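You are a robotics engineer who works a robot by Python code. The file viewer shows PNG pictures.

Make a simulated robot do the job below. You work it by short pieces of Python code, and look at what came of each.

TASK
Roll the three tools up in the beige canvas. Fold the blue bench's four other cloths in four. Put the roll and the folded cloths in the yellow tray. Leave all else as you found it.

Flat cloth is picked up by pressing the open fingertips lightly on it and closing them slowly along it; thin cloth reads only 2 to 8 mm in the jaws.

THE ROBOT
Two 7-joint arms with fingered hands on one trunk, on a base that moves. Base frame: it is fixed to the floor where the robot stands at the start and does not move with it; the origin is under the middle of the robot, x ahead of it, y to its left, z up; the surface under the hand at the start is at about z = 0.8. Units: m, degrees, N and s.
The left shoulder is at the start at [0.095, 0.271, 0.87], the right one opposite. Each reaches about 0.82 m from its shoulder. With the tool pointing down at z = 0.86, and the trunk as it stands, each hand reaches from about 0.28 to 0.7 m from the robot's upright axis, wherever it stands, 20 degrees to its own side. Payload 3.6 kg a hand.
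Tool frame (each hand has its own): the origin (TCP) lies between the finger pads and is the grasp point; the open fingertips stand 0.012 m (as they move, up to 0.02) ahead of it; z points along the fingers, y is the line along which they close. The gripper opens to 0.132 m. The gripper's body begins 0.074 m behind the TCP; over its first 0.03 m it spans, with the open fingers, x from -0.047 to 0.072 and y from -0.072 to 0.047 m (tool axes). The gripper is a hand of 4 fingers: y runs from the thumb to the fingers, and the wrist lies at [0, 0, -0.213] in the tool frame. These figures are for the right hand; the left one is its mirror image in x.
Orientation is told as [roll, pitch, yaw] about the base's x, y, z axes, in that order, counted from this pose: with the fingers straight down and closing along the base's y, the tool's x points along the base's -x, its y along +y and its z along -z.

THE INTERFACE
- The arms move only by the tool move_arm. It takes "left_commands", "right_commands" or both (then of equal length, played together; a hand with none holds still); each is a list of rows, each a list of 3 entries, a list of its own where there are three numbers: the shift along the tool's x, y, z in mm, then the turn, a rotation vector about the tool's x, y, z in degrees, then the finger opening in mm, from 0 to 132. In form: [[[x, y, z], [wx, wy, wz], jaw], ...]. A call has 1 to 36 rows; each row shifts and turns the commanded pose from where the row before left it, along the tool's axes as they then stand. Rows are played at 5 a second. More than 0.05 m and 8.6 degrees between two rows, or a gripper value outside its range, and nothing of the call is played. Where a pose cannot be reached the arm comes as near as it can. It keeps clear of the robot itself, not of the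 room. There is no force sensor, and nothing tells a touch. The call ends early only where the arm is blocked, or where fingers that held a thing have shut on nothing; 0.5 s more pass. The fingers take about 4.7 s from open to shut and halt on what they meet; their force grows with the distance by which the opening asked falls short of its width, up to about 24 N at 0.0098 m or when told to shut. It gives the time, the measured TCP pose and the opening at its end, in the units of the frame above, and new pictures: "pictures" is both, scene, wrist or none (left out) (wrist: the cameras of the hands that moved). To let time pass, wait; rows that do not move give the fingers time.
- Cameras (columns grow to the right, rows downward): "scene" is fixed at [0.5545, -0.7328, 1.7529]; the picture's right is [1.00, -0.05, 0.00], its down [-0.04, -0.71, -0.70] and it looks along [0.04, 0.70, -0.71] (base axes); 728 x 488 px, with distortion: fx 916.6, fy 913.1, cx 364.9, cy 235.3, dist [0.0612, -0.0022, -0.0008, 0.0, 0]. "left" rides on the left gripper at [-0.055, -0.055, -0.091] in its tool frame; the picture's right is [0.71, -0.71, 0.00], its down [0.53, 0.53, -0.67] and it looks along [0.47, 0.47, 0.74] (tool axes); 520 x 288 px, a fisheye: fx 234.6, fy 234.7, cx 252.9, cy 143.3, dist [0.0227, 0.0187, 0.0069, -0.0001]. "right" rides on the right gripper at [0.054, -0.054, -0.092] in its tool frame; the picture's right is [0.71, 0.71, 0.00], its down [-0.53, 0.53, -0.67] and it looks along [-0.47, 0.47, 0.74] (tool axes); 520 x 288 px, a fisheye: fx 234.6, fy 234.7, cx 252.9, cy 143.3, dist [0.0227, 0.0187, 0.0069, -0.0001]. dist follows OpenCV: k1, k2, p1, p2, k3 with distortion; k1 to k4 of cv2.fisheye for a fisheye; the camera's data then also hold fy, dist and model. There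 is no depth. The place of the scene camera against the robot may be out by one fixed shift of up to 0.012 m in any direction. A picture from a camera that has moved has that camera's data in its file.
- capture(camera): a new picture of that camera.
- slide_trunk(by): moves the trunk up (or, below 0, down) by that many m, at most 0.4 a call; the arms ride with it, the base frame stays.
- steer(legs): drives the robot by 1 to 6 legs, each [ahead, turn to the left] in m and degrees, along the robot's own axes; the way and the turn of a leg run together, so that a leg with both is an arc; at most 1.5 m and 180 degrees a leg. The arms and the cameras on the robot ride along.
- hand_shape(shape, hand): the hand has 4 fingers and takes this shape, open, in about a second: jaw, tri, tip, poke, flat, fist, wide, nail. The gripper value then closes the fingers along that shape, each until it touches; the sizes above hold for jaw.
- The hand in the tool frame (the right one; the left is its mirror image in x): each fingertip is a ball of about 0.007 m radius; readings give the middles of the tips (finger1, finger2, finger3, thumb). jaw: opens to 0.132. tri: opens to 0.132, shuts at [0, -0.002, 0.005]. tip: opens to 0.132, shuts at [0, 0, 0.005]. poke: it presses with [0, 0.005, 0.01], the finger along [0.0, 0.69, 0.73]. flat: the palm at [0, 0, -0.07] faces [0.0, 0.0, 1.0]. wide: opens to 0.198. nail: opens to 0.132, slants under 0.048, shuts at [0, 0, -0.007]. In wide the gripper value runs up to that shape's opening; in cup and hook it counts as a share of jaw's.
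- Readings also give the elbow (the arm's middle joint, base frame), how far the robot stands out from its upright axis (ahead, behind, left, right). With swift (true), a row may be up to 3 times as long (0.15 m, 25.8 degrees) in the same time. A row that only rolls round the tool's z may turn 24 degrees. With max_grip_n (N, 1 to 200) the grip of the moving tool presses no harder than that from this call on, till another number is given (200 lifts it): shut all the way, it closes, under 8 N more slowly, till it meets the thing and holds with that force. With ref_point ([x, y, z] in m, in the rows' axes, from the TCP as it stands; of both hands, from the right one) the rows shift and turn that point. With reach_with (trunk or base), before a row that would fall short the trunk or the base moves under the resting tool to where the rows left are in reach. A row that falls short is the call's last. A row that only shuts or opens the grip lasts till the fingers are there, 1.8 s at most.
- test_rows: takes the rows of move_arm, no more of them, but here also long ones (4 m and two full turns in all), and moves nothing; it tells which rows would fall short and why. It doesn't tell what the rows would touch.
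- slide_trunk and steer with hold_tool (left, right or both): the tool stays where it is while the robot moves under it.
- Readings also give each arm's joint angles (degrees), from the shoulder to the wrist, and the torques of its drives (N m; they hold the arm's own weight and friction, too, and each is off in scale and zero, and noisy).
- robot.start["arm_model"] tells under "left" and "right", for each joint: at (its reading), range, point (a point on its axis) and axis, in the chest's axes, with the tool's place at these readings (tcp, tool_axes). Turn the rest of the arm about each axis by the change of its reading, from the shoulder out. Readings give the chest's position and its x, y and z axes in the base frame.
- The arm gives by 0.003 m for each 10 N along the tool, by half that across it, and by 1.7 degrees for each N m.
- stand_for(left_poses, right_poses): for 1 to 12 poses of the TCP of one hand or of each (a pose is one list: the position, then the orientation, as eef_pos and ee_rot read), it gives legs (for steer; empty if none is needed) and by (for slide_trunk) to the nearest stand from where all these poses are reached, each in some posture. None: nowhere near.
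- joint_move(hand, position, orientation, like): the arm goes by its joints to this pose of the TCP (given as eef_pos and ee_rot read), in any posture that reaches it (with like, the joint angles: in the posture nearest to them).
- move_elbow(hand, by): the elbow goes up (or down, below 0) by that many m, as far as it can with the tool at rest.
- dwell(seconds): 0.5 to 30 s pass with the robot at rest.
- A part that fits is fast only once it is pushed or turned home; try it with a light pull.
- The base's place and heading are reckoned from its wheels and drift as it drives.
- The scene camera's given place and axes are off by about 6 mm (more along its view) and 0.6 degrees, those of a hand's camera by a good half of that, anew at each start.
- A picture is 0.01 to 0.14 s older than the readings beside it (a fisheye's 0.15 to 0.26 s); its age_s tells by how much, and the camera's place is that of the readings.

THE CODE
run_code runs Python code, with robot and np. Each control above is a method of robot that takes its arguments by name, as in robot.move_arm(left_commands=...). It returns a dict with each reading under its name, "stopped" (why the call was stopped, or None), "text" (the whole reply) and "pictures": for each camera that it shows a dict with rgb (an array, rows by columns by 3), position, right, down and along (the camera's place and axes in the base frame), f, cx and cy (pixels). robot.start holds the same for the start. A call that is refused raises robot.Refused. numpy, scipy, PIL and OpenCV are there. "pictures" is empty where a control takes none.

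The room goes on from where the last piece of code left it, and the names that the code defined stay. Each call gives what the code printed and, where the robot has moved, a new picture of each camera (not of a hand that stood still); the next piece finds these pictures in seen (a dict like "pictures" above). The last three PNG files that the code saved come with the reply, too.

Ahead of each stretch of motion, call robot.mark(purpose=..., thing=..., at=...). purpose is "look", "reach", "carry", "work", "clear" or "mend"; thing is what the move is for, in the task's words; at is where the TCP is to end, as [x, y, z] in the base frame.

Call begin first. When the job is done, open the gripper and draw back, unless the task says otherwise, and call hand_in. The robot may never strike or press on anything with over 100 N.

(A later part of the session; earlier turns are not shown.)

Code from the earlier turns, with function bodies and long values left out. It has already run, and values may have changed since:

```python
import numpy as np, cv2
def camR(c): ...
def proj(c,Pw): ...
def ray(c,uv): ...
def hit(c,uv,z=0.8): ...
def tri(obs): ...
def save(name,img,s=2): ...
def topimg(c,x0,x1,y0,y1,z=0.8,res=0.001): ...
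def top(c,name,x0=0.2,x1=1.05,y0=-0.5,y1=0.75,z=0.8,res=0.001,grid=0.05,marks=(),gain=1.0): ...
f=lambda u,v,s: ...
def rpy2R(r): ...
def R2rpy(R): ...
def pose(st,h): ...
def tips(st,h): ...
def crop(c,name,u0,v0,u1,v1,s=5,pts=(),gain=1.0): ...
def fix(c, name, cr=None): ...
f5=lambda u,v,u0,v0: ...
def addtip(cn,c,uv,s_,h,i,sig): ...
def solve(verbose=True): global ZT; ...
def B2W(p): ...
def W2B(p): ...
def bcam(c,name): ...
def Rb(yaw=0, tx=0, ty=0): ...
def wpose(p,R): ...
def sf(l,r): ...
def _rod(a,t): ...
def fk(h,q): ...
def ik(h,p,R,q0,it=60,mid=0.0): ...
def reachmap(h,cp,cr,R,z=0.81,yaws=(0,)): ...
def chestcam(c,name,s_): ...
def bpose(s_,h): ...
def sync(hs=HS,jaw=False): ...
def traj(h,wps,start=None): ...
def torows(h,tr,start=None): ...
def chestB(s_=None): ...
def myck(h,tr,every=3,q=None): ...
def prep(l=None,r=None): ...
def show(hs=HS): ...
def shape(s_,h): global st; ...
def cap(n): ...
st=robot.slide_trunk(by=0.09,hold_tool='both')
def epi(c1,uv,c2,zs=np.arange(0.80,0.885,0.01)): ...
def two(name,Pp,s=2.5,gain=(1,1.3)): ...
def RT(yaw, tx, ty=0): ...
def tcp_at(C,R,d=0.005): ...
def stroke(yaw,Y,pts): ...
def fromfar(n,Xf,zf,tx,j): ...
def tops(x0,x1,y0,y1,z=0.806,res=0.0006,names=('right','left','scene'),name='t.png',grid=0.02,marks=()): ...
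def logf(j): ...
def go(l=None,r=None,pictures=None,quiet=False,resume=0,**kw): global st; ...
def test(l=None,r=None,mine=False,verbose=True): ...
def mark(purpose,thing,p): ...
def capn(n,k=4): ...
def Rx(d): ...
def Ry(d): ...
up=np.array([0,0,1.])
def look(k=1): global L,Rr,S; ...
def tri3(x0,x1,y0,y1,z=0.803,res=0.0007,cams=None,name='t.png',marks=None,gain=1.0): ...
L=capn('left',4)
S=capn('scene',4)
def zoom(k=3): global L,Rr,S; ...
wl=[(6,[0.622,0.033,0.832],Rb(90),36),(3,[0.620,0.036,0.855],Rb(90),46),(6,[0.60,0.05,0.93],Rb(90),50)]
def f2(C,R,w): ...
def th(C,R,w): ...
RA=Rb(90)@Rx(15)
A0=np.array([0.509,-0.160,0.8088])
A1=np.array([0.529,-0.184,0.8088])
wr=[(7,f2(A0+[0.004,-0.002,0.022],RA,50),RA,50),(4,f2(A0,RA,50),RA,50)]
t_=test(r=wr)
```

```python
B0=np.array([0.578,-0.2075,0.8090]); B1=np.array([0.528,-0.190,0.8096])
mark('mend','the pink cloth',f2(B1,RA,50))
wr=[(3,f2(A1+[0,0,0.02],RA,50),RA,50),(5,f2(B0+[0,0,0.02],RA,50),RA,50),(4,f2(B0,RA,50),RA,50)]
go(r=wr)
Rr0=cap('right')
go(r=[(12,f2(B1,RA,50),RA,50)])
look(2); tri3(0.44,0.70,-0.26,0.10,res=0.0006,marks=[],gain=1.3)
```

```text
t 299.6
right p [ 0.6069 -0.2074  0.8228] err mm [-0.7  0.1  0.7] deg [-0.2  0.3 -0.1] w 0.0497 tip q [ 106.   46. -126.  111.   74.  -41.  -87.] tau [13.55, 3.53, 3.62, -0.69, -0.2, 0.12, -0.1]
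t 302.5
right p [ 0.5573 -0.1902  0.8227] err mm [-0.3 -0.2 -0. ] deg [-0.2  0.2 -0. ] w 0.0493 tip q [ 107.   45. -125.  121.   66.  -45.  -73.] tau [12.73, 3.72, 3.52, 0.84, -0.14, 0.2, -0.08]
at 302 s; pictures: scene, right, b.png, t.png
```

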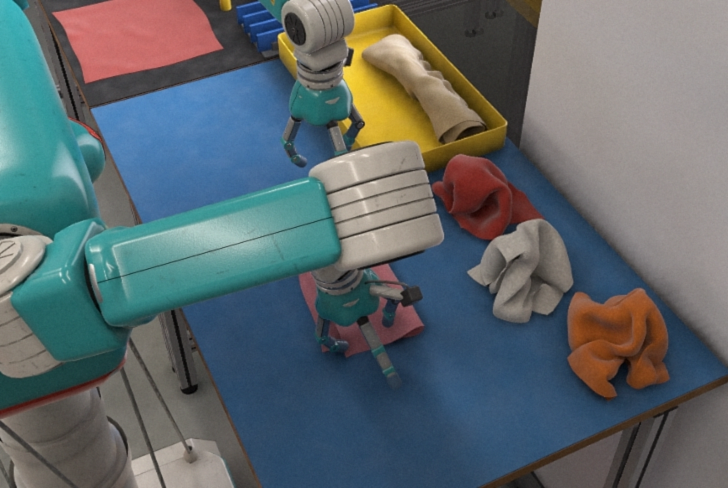

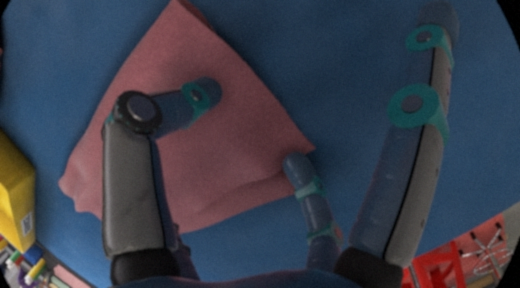

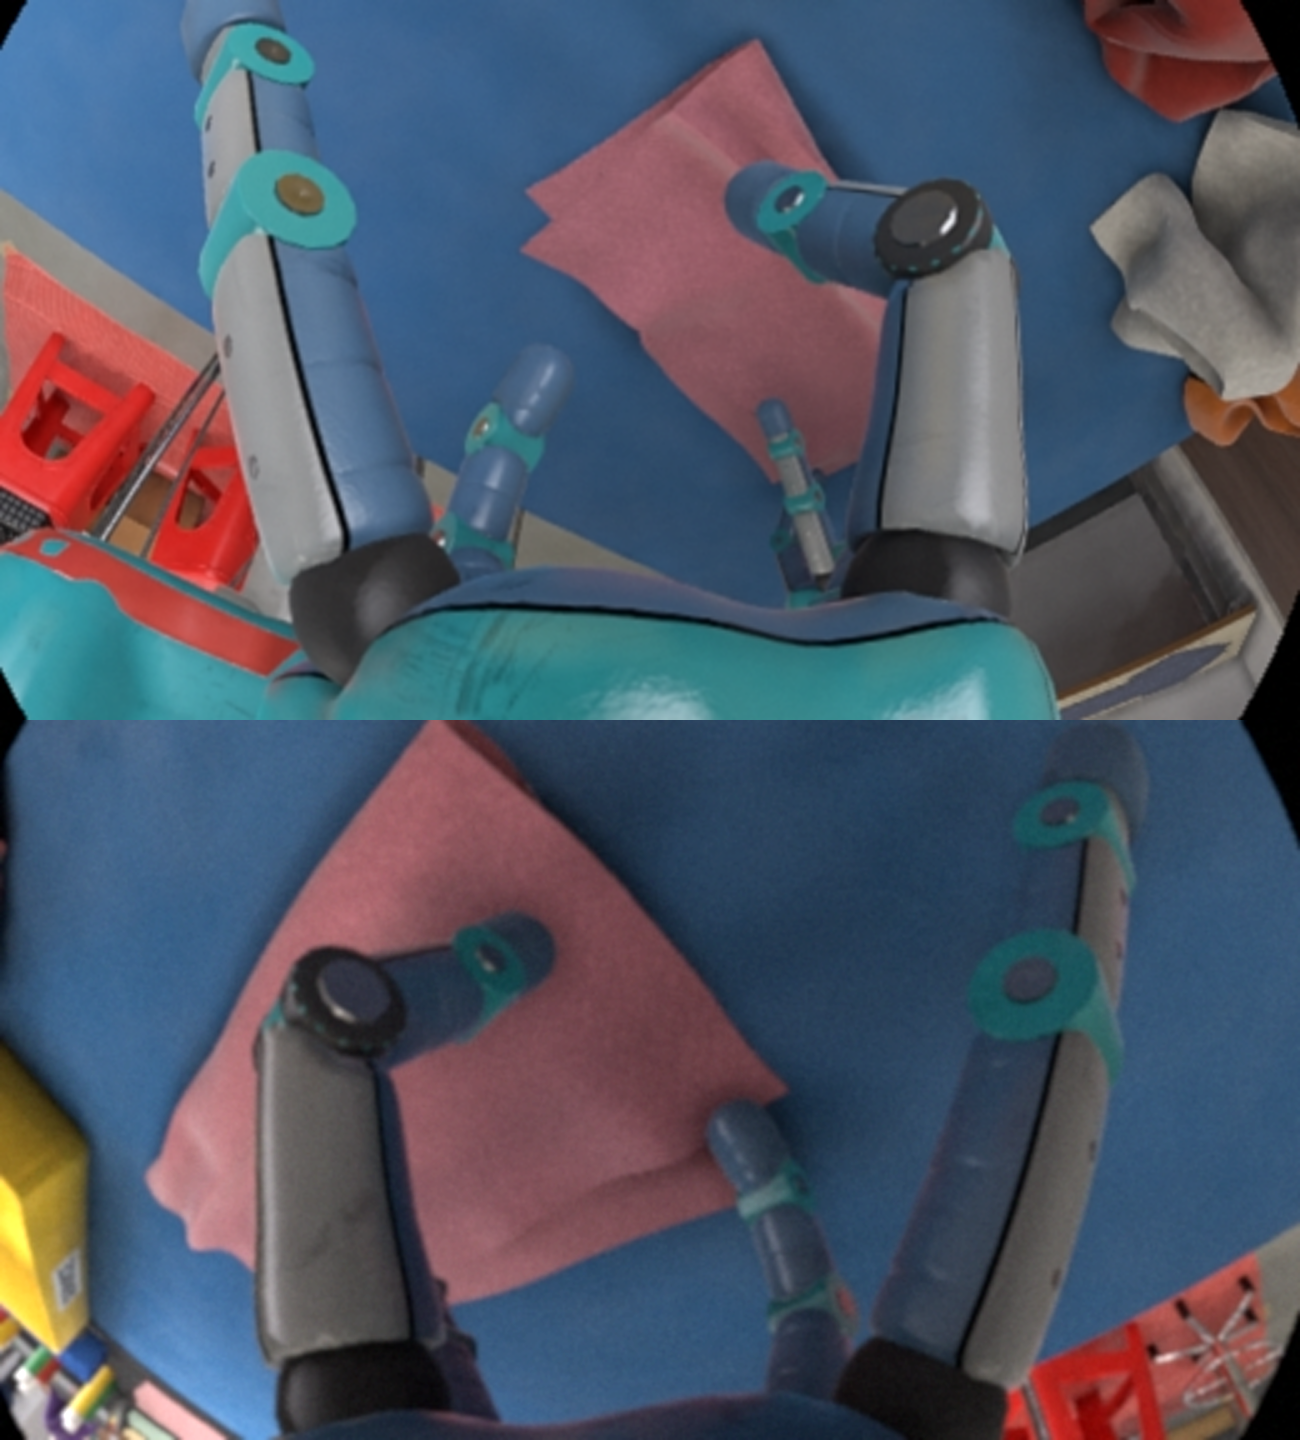

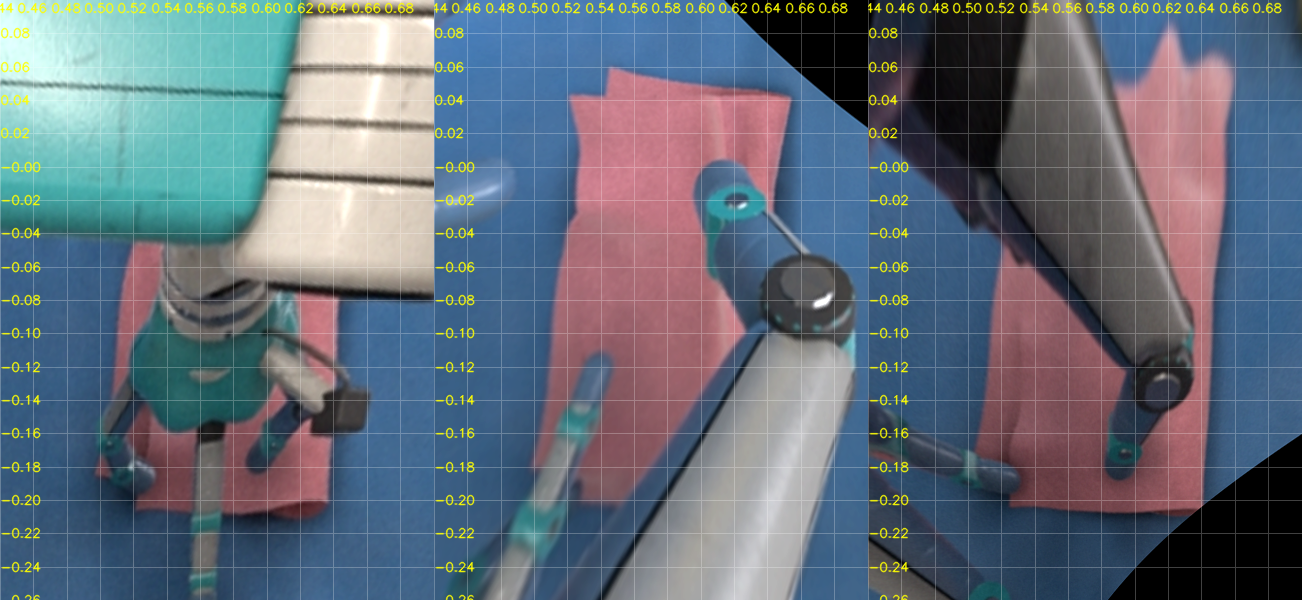

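```python
RB_=Rb(0)@Rx(15)
L0=np.array([0.533,0.029,0.8110]); L1=L0+[0.008,0.014,0]
Q0=np.array([0.5095,-0.171,0.8090]); Q1=Q0+[0.012,-0.010,0]
wl=[(13,f2(L0+[0,0,0.022],RB_,50),RB_,50),(4,f2(L0,RB_,50),RB_,50)]
wr=[(3,None,None,None),(4,f2(B1+[0,0,0.02],RA,50),RA,50),(6,f2(Q0+[0,0,0.02],RA,50),RA,50),(4,f2(Q0,RA,50),RA,50)]
t_=test(l=wl,r=wr); assert 'every row is in reach' in t_
mark('mend','the pink cloth',f2(L1,RB_,50))
go(l=wl,r=wr)
print(np.round(W2B(tips(st,'left')),4))
look(2); tri3(0.44,0.70,-0.26,0.10,res=0.0006,gain=1.3)
```

```text
left rows 17 max step 11.6 mm 8.3 deg
right rows 17 max step 6.9 mm 0.0 deg
every row is in reach
left fingertips at the last pose, as now bent (base frame): [[0.579, 0.235, 0.83], [0.484, 0.226, 0.811], [0.404, 0.166, 0.833], [0.506, 0.169, 0.827]]
right fingertips at the last pose, as now bent (base frame): [[0.597, -0.046, 0.83], [0.536, 0.032, 0.809], [0.526, 0.131, 0.83], [0.593, 0.055, 0.826]]
t 306.2
left p [ 0.5332 -0.0004  0.8248] err mm [0.2 0.3 0.7] deg [-0.   0.1  0.2] w 0.0499 tip q [ 85.  32. -91. 104. -96.  57.  -1.] tau [13.91, 2.27, 4.82, -0.37, 0.07, -0.23, 0.1]
right p [ 0.5385 -0.1708  0.8224] err mm [-0.6  0.2  0.3] deg [-0.2  0.2 -0.1] w 0.0495 tip q [ 106.   42. -123.  124.   64.  -48.  -68.] tau [12.91, 3.27, 3.84, 0.07, -0.18, -0.03, -0.11]
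[[ 0.6254  0.0016  0.8304]
 [ 0.5325  0.0279  0.8118]
 [ 0.4373  0.002   0.8347]
 [ 0.5336 -0.0326  0.8292]]
at 306 s; pictures: scene, right, left, b.png, t.png
```

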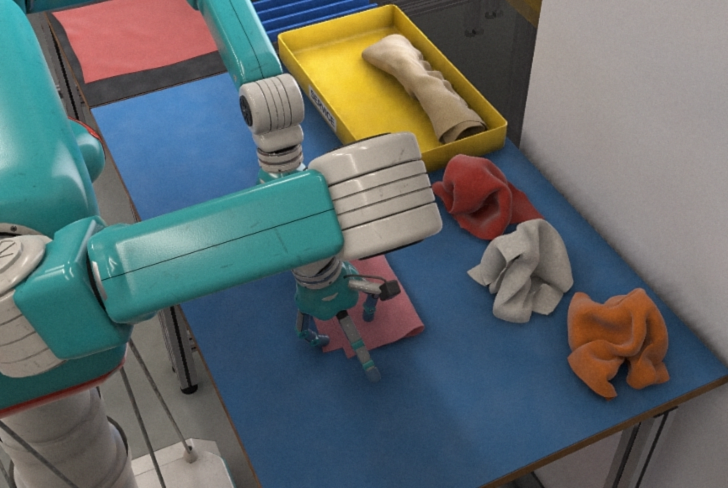

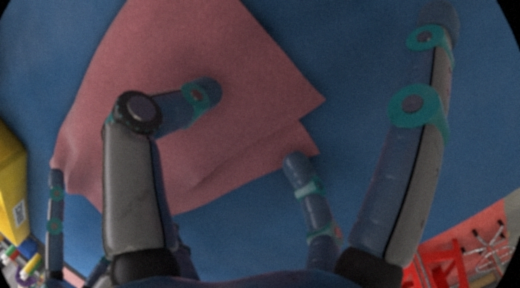

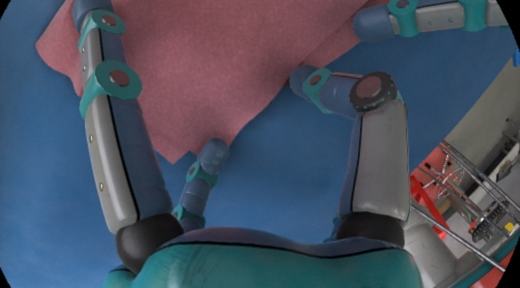

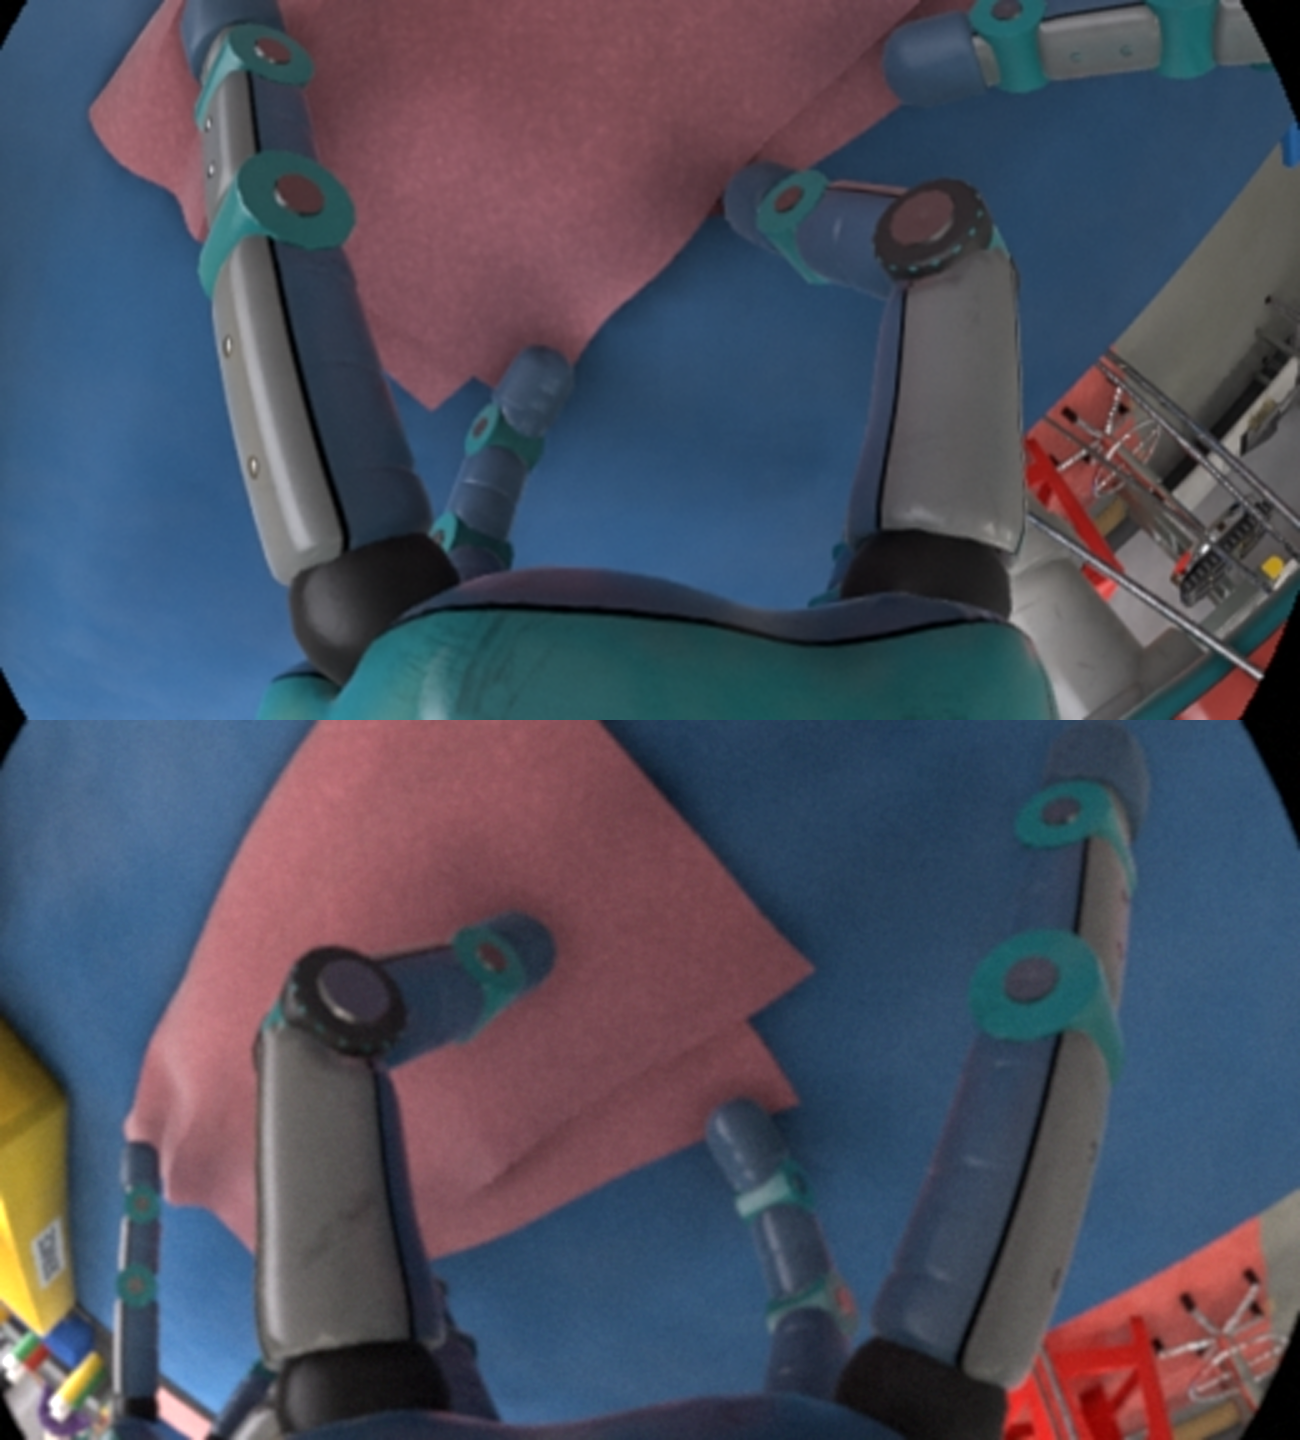

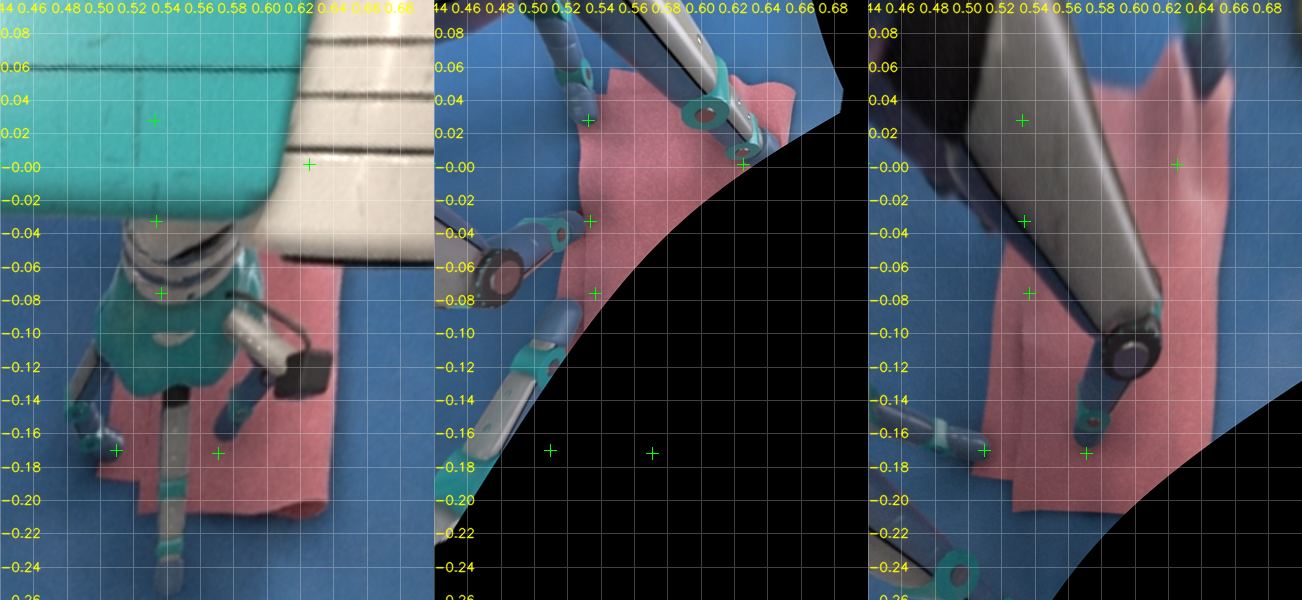

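```python
go(l=[(8,f2(L1+[0.001,0.001,0],RB_,50),RB_,50)],r=[(8,f2(Q1-[0,0,0.0003],RA,50),RA,50)])
look(2); tri3(0.44,0.70,-0.26,0.10,res=0.0006,gain=1.3)
```

```text
t 308.2
left p [0.5416 0.014  0.8246] err mm [-0.4 -0.3  0.5] deg [-0.   0.1  0.3] w 0.0497 tip q [ 85.  34. -91. 104. -95.  56.  -4.] tau [13.59, 3.8, 4.31, -1.11, -0.25, 0.22, 0.05]
right p [ 0.5498 -0.1805  0.823 ] err mm [-1.3  0.5  1.2] deg [-0.1  0.3 -0.1] w 0.0495 tip q [ 107.   44. -124.  122.   65.  -46.  -71.] tau [12.67, 4.18, 2.74, -0.5, -0.45, -0.48, -0.09]
at 308 s; pictures: scene, right, left, b.png, t.png
```

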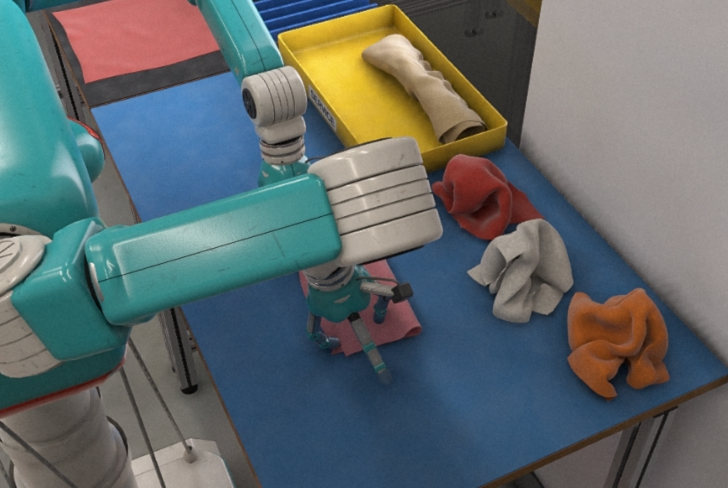

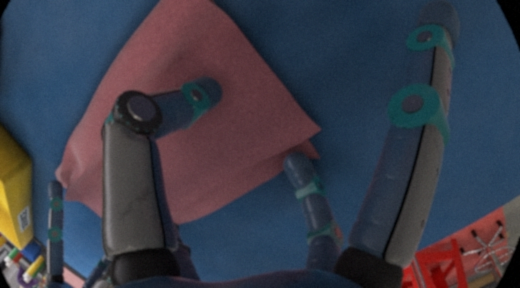

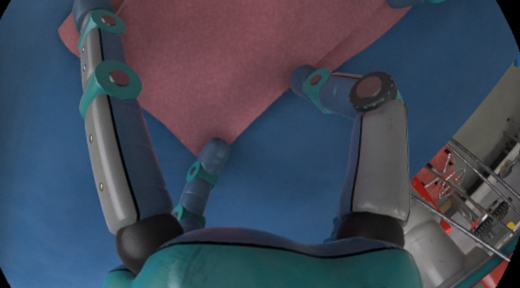

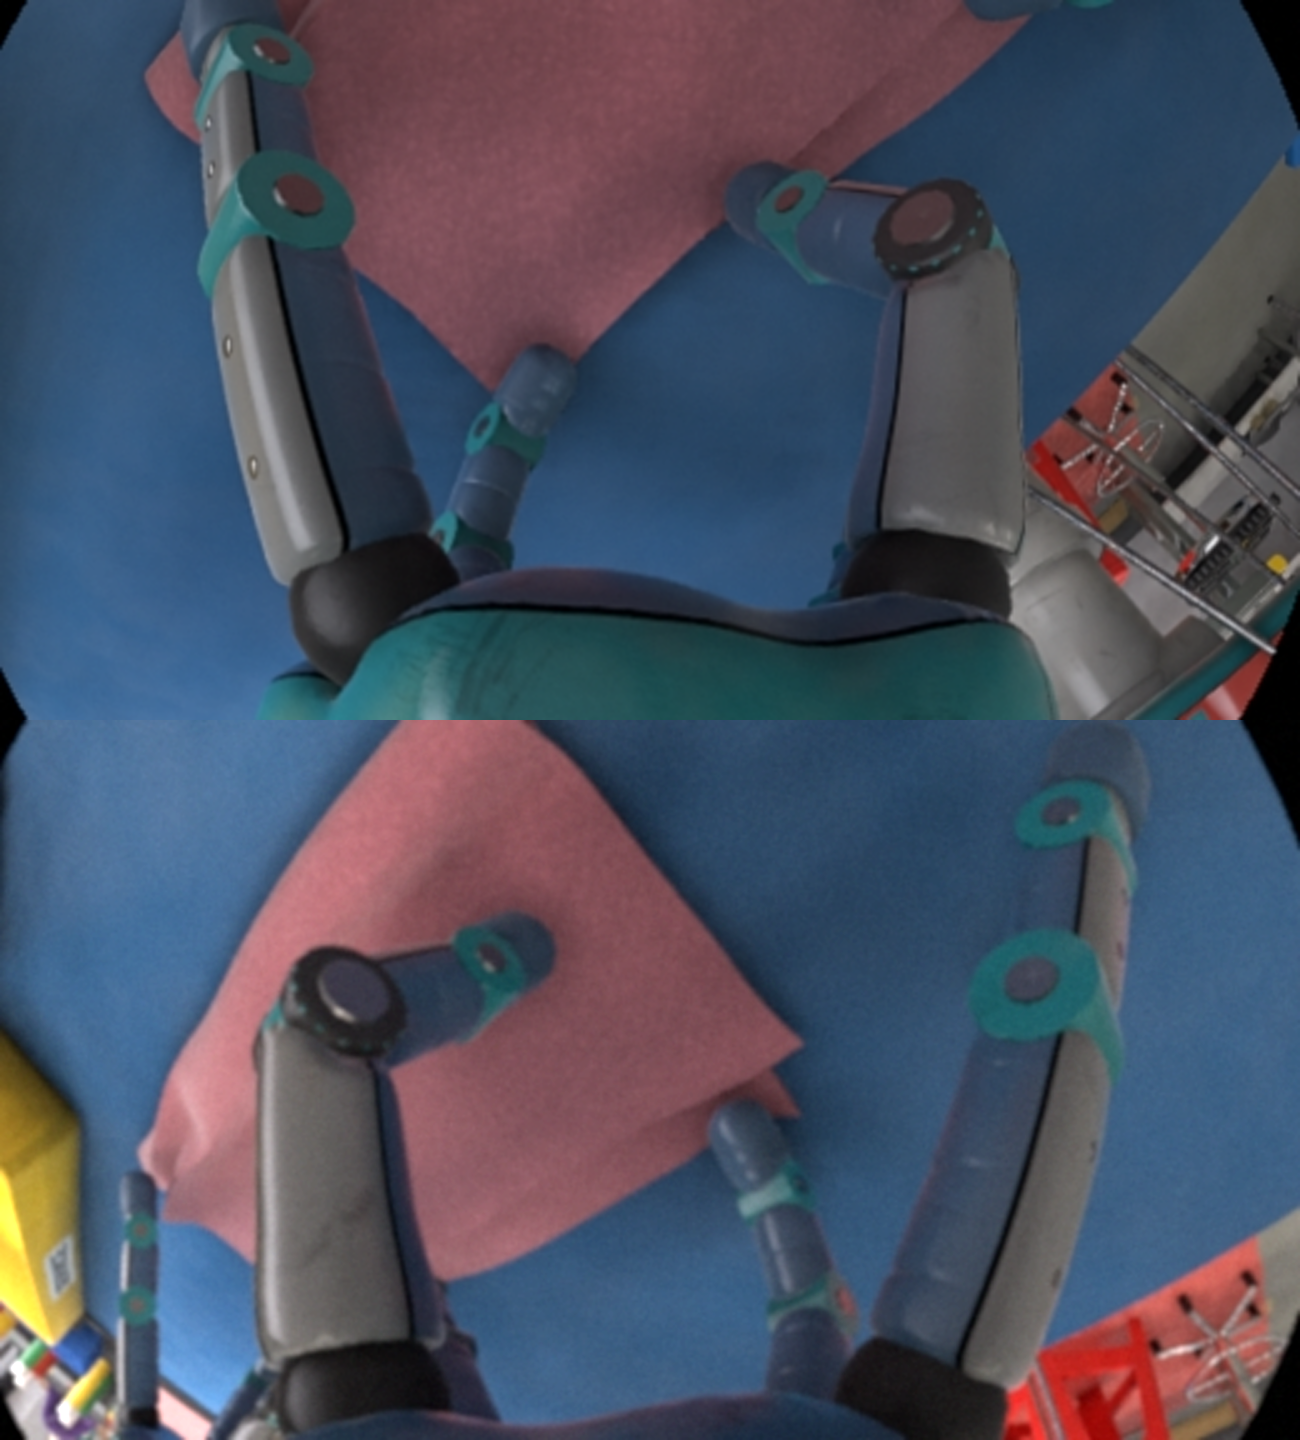

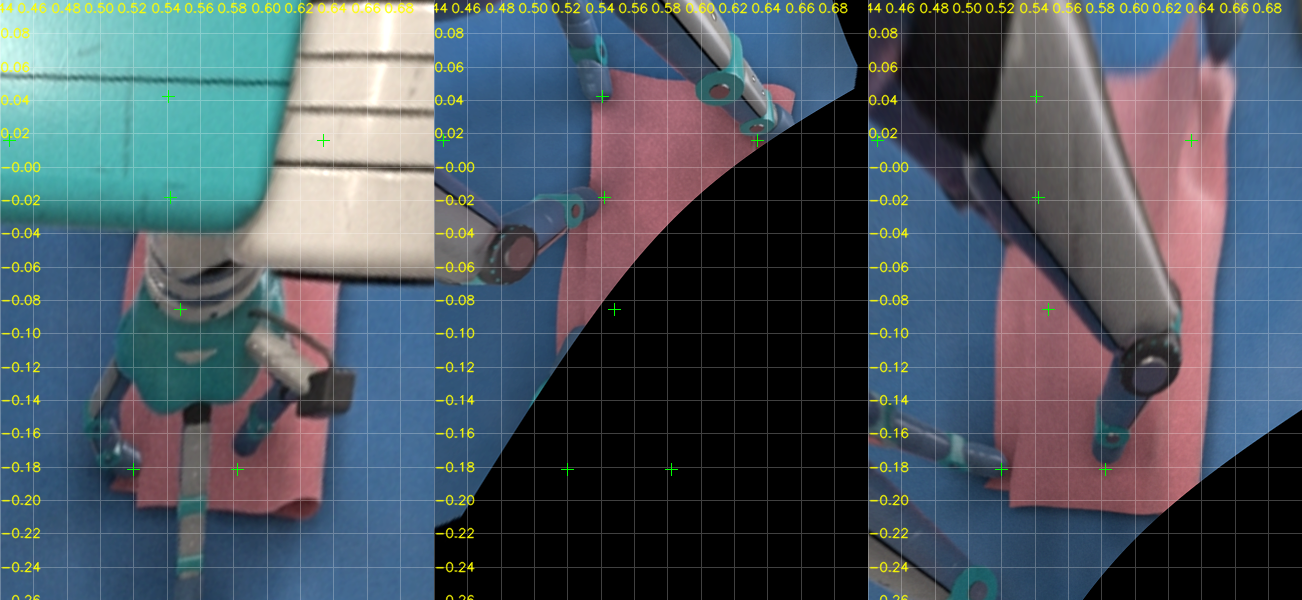

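```python
pe=np.array([0.592,0.036,0.8160]); RE=Rb(85.5)
wl=[(3,f2(L1+[0,0,0.022],RB_,50),RB_,50),(14,pe+[0,0.005,0.045],RE,44)]
wr=[(3,f2(Q1+[-0.004,0,0.022],RA,50),RA,50),(7,[0.61,-0.25,0.91],Rb(62,10),50),(7,[0.69,-0.34,0.94],Rb(25,8),50)]
t_=test(l=wl,r=wr); assert 'every row is in reach' in t_
mark('reach','the pink cloth (second fold)',pe)
go(l=wl,r=wr)
look(3); tri3(0.46,0.70,-0.24,0.10,res=0.0005,gain=1.3,cams=(S,L))
```

```text
left rows 17 max step 9.3 mm 7.4 deg
right rows 17 max step 21.3 mm 5.8 deg
every row is in reach
left fingertips at the last pose, as now bent (base frame): [[0.506, 0.348, 0.867], [0.504, 0.251, 0.856], [0.562, 0.168, 0.871], [0.564, 0.27, 0.856]]
right fingertips at the last pose, as now bent (base frame): [[0.701, -0.127, 0.936], [0.743, -0.034, 0.932], [0.829, 0.012, 0.96], [0.79, -0.079, 0.937]]
t 312.2
left p [0.5921 0.0414 0.8612] err mm [0.1 0.4 0.2] deg [-0.  -0.1 -0.2] w 0.0438 tip q [ 92.  30. -90.  91. -86.  73.  73.] tau [14.89, 2.95, 5.19, -1.55, 0.02, 0.11, 0.04]
right p [ 0.6895 -0.3404  0.9398] err mm [-0.5 -0.4 -0.2] deg [0.1 0.1 0.1] w 0.0497 tip q [ 111.   63. -122.   89.  114.  -56.  -80.] tau [14.91, 2.52, 4.37, -1.33, -0.24, 0.11, -0.1]
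at 312 s; pictures: scene, right, left, b.png, t.png
```

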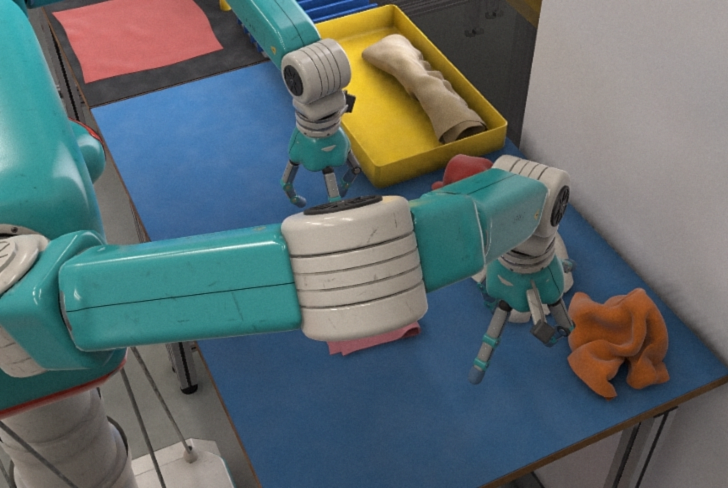

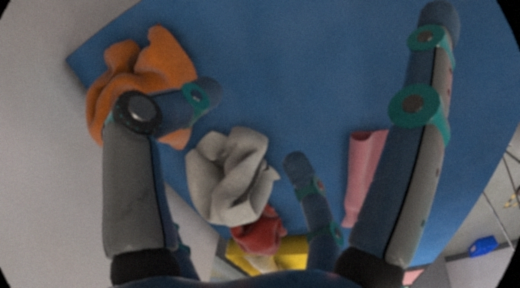

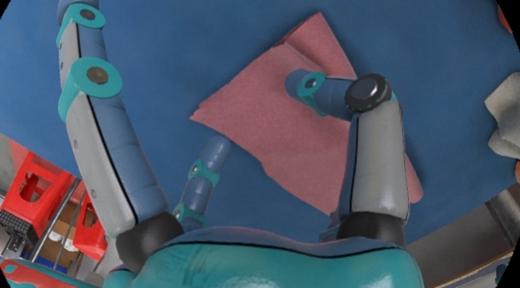

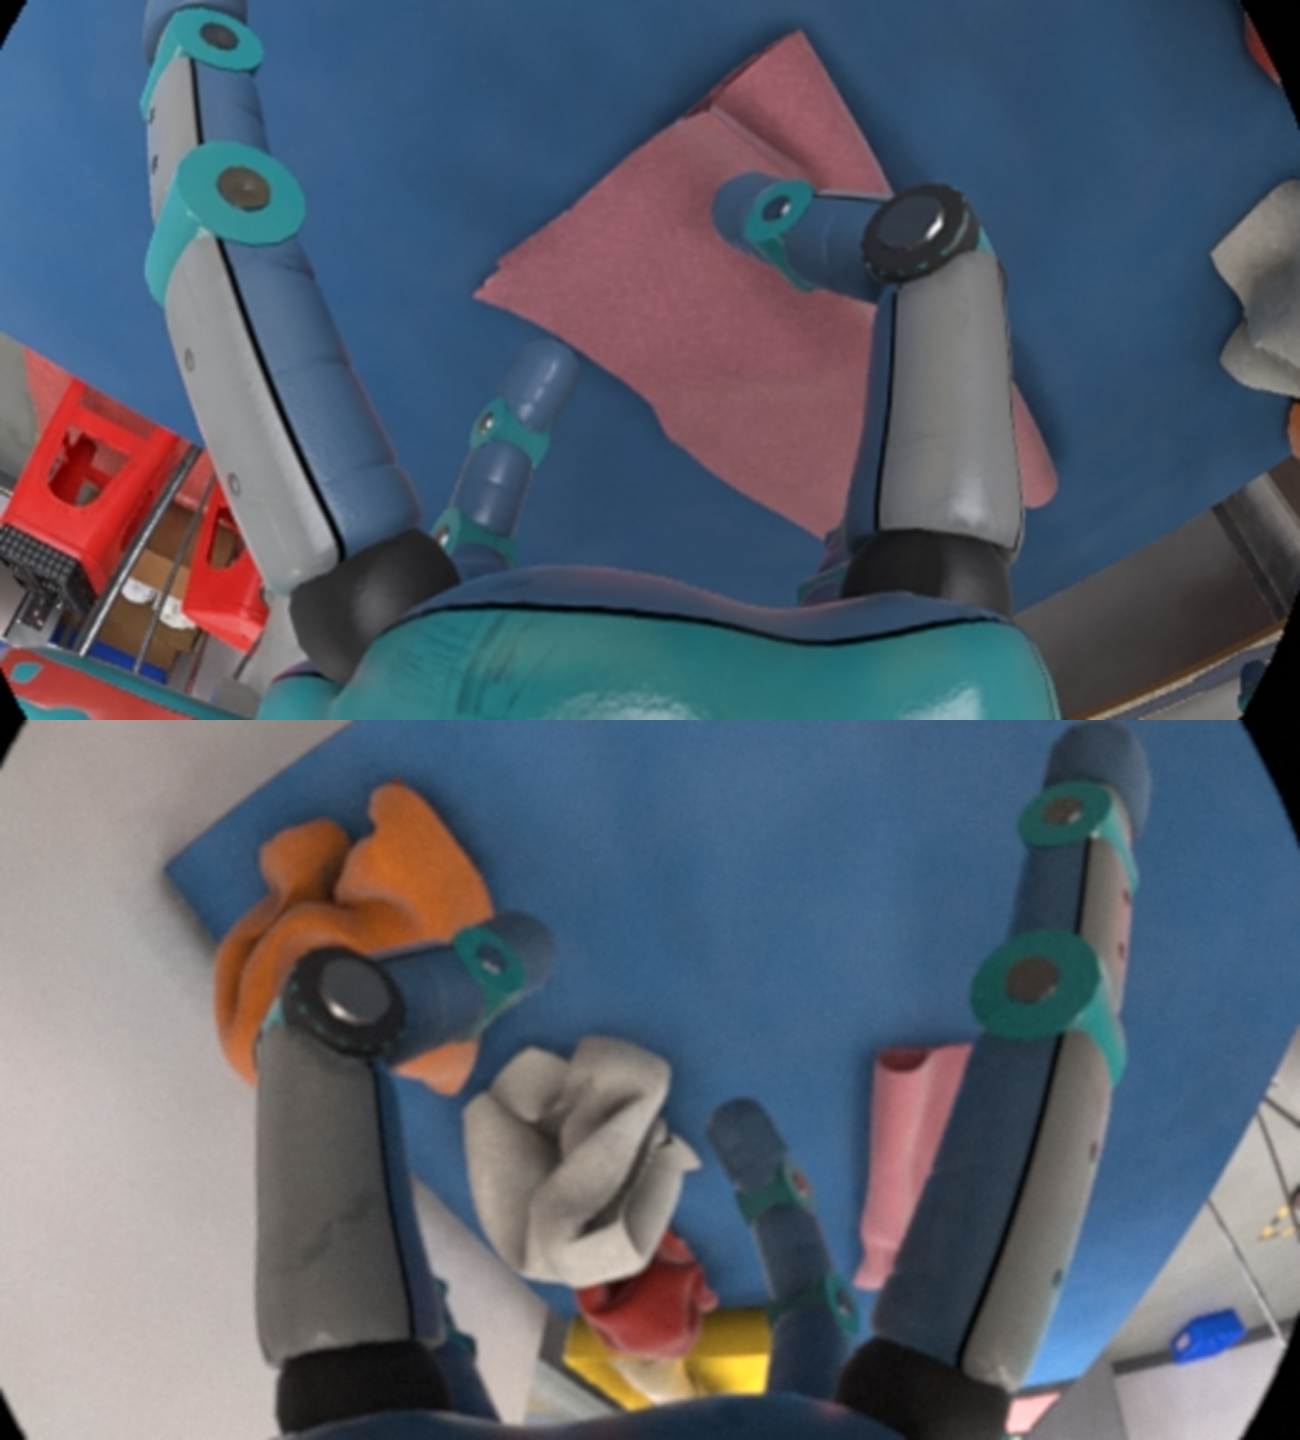

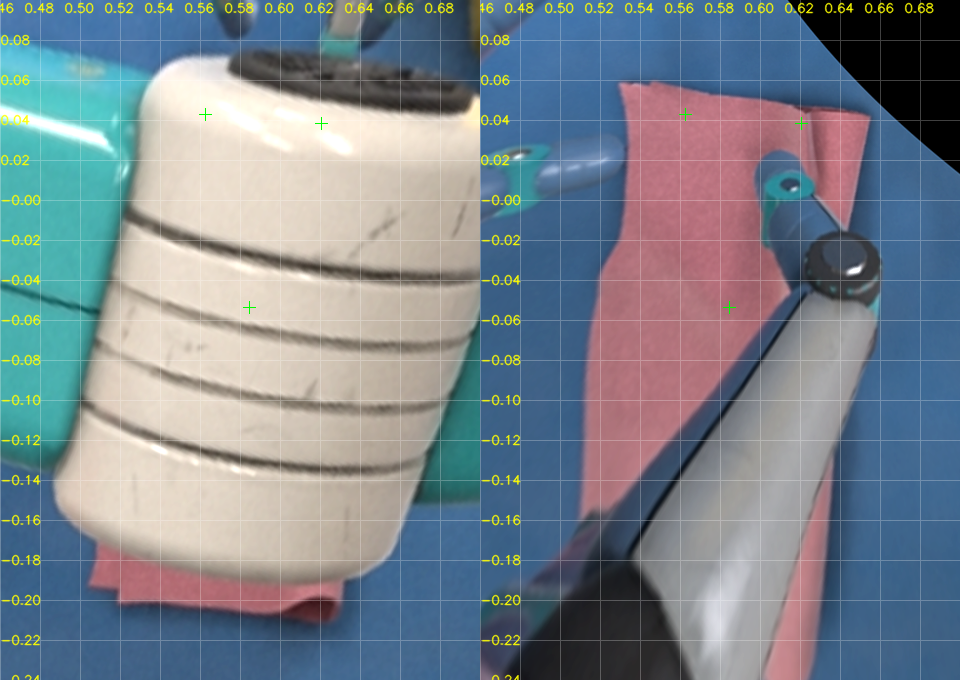

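```python
pe=np.array([0.586,0.035,0.8155]); RE=Rb(83)@Rx(0.2)
mark('reach','the pink cloth (second fold)',pe)
go(l=[(4,pe+0.010*up,RE,42),(3,pe,RE,42)],max_grip_n=24)
print(st['left_fingertips'])
go(l=[(12,pe,RE,20)],max_grip_n=6,resume=2)
print(st['left_fingertips'])
def zl(k=3,h='left',gain=None,box=None,s=5):
    c=capn(h,k); b=box or (130,30,390,240)
    crop(c,'b.png',*b,s,gain=gain or (1.3 if h=='left' else 1.7)); return c
L=zl()
```

```text
t 314.1
left p [0.5861 0.0351 0.8183] err mm [0.1 0.1 2.8] deg [-0.1  0.   0. ] w 0.0418 tip q [ 88.  27. -93.  89. -90.  69.  72.] tau [12.63, 2.85, 3.24, -0.84, -0.2, -0.17, 0.13]
[[-0.0942, -0.0002, -0.0079], [-0.0001, 0.0269, 0.0051], [0.0952, 0.0, -0.0091], [0.0003, -0.0271, 0.0049]]
t 317.3
left p [0.5869 0.0353 0.8163] err mm [0.9 0.3 0.8] deg [-0.1 -0.1  0. ] w 0.0178 tip q [ 88.  27. -93.  89. -91.  69.  72.] tau [13.57, 2.92, 4.13, -0.16, 0.31, 0.14, 0.1]
[[-0.0785, -0.0004, 0.0025], [-0.0004, 0.0098, 0.0022], [0.0777, -0.0002, 0.0029], [0.0001, -0.0118, 0.0032]]
at 318 s; pictures: scene, left, b.png
```

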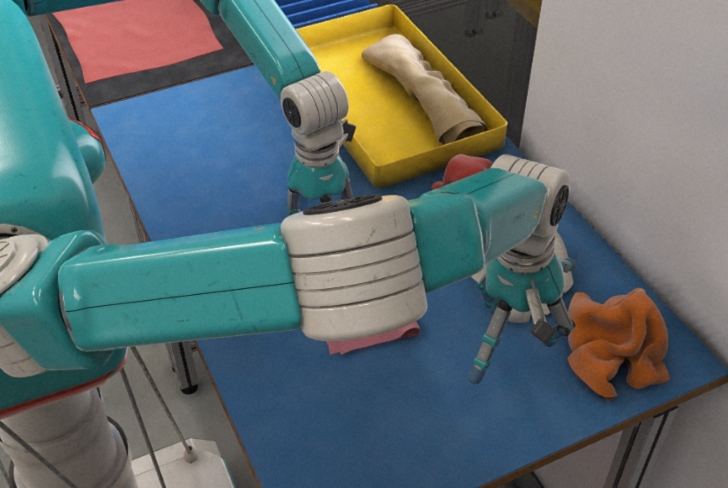

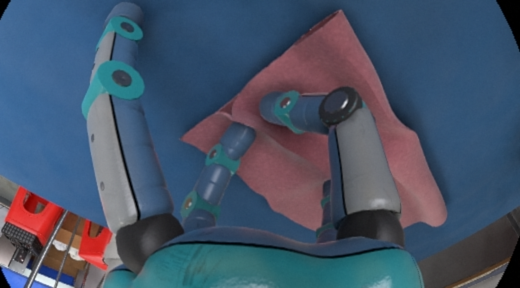

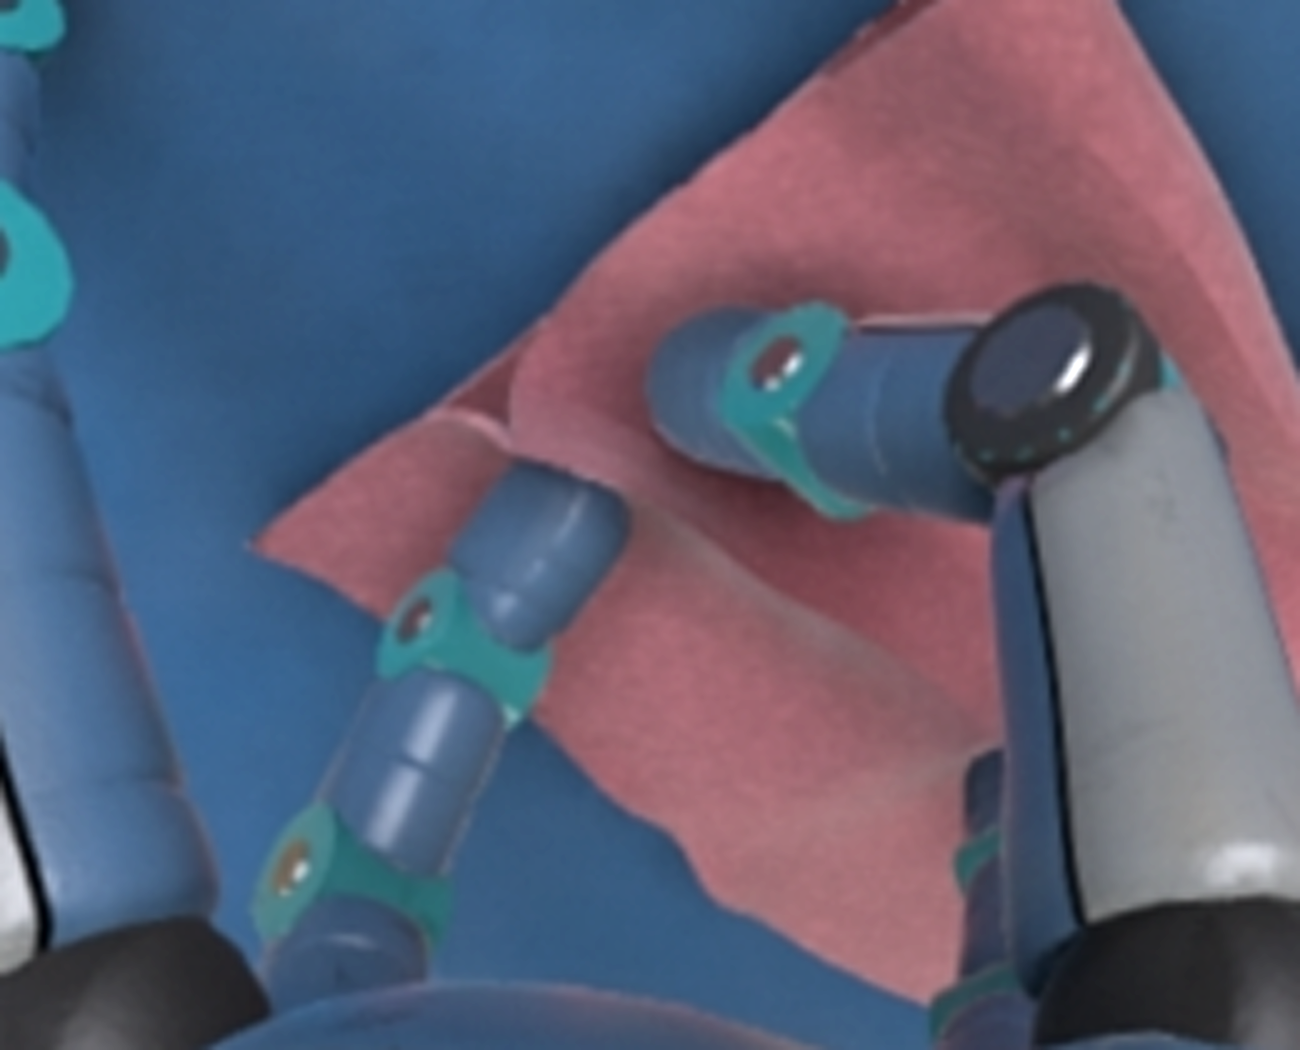

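```python
ax=np.array([np.sin(np.radians(7)),np.cos(np.radians(7)),0]); ex=np.array([np.cos(np.radians(7)),-np.sin(np.radians(7)),0])
p1=pe-0.013*ax+0.003*ex+0.0012*up
mark('mend','the pink cloth (second fold)',p1)
go(l=[(9,p1,RE,44)],max_grip_n=24,resume=2)
print(st['left_fingertips'])
L=zl()
RE2=Rb(-7)
go(l=[(3,p1+0.022*up,RE,46),(13,np.array([0.590,0.018,0.846]),RE2,48)])
L=capn('left',3); two('a.png',{'left':L}); tri3(0.50,0.68,-0.06,0.08,res=0.00025,cams=(L,),gain=1.3)
```

```text
t 319.8
left p [0.5876 0.0221 0.8165] err mm [ 0.2  0.4 -0.2] deg [-0.1  0.  -0. ] w 0.0337 tip q [ 89.  25. -92.  86. -90.  70.  72.] tau [15.2, 3.53, 5.23, -0.91, 0.04, -0.06, 0.08]
[[-0.0873, 0.0, -0.0035], [0.0006, 0.0178, 0.0028], [0.0893, 0.0007, -0.0025], [-0.0002, -0.021, 0.0025]]
t 323.6
left p [0.5902 0.0183 0.846 ] err mm [0.2 0.3 0. ] deg [ 0.2 -0.  -0.1] w 0.0471 tip q [ 91.  26. -90.  87. -88.  73. -19.] tau [16.04, 2.92, 5.74, -1.38, 0.02, 0.08, 0.06]
at 324 s; pictures: scene, left, b.png, a.png, t.png
```

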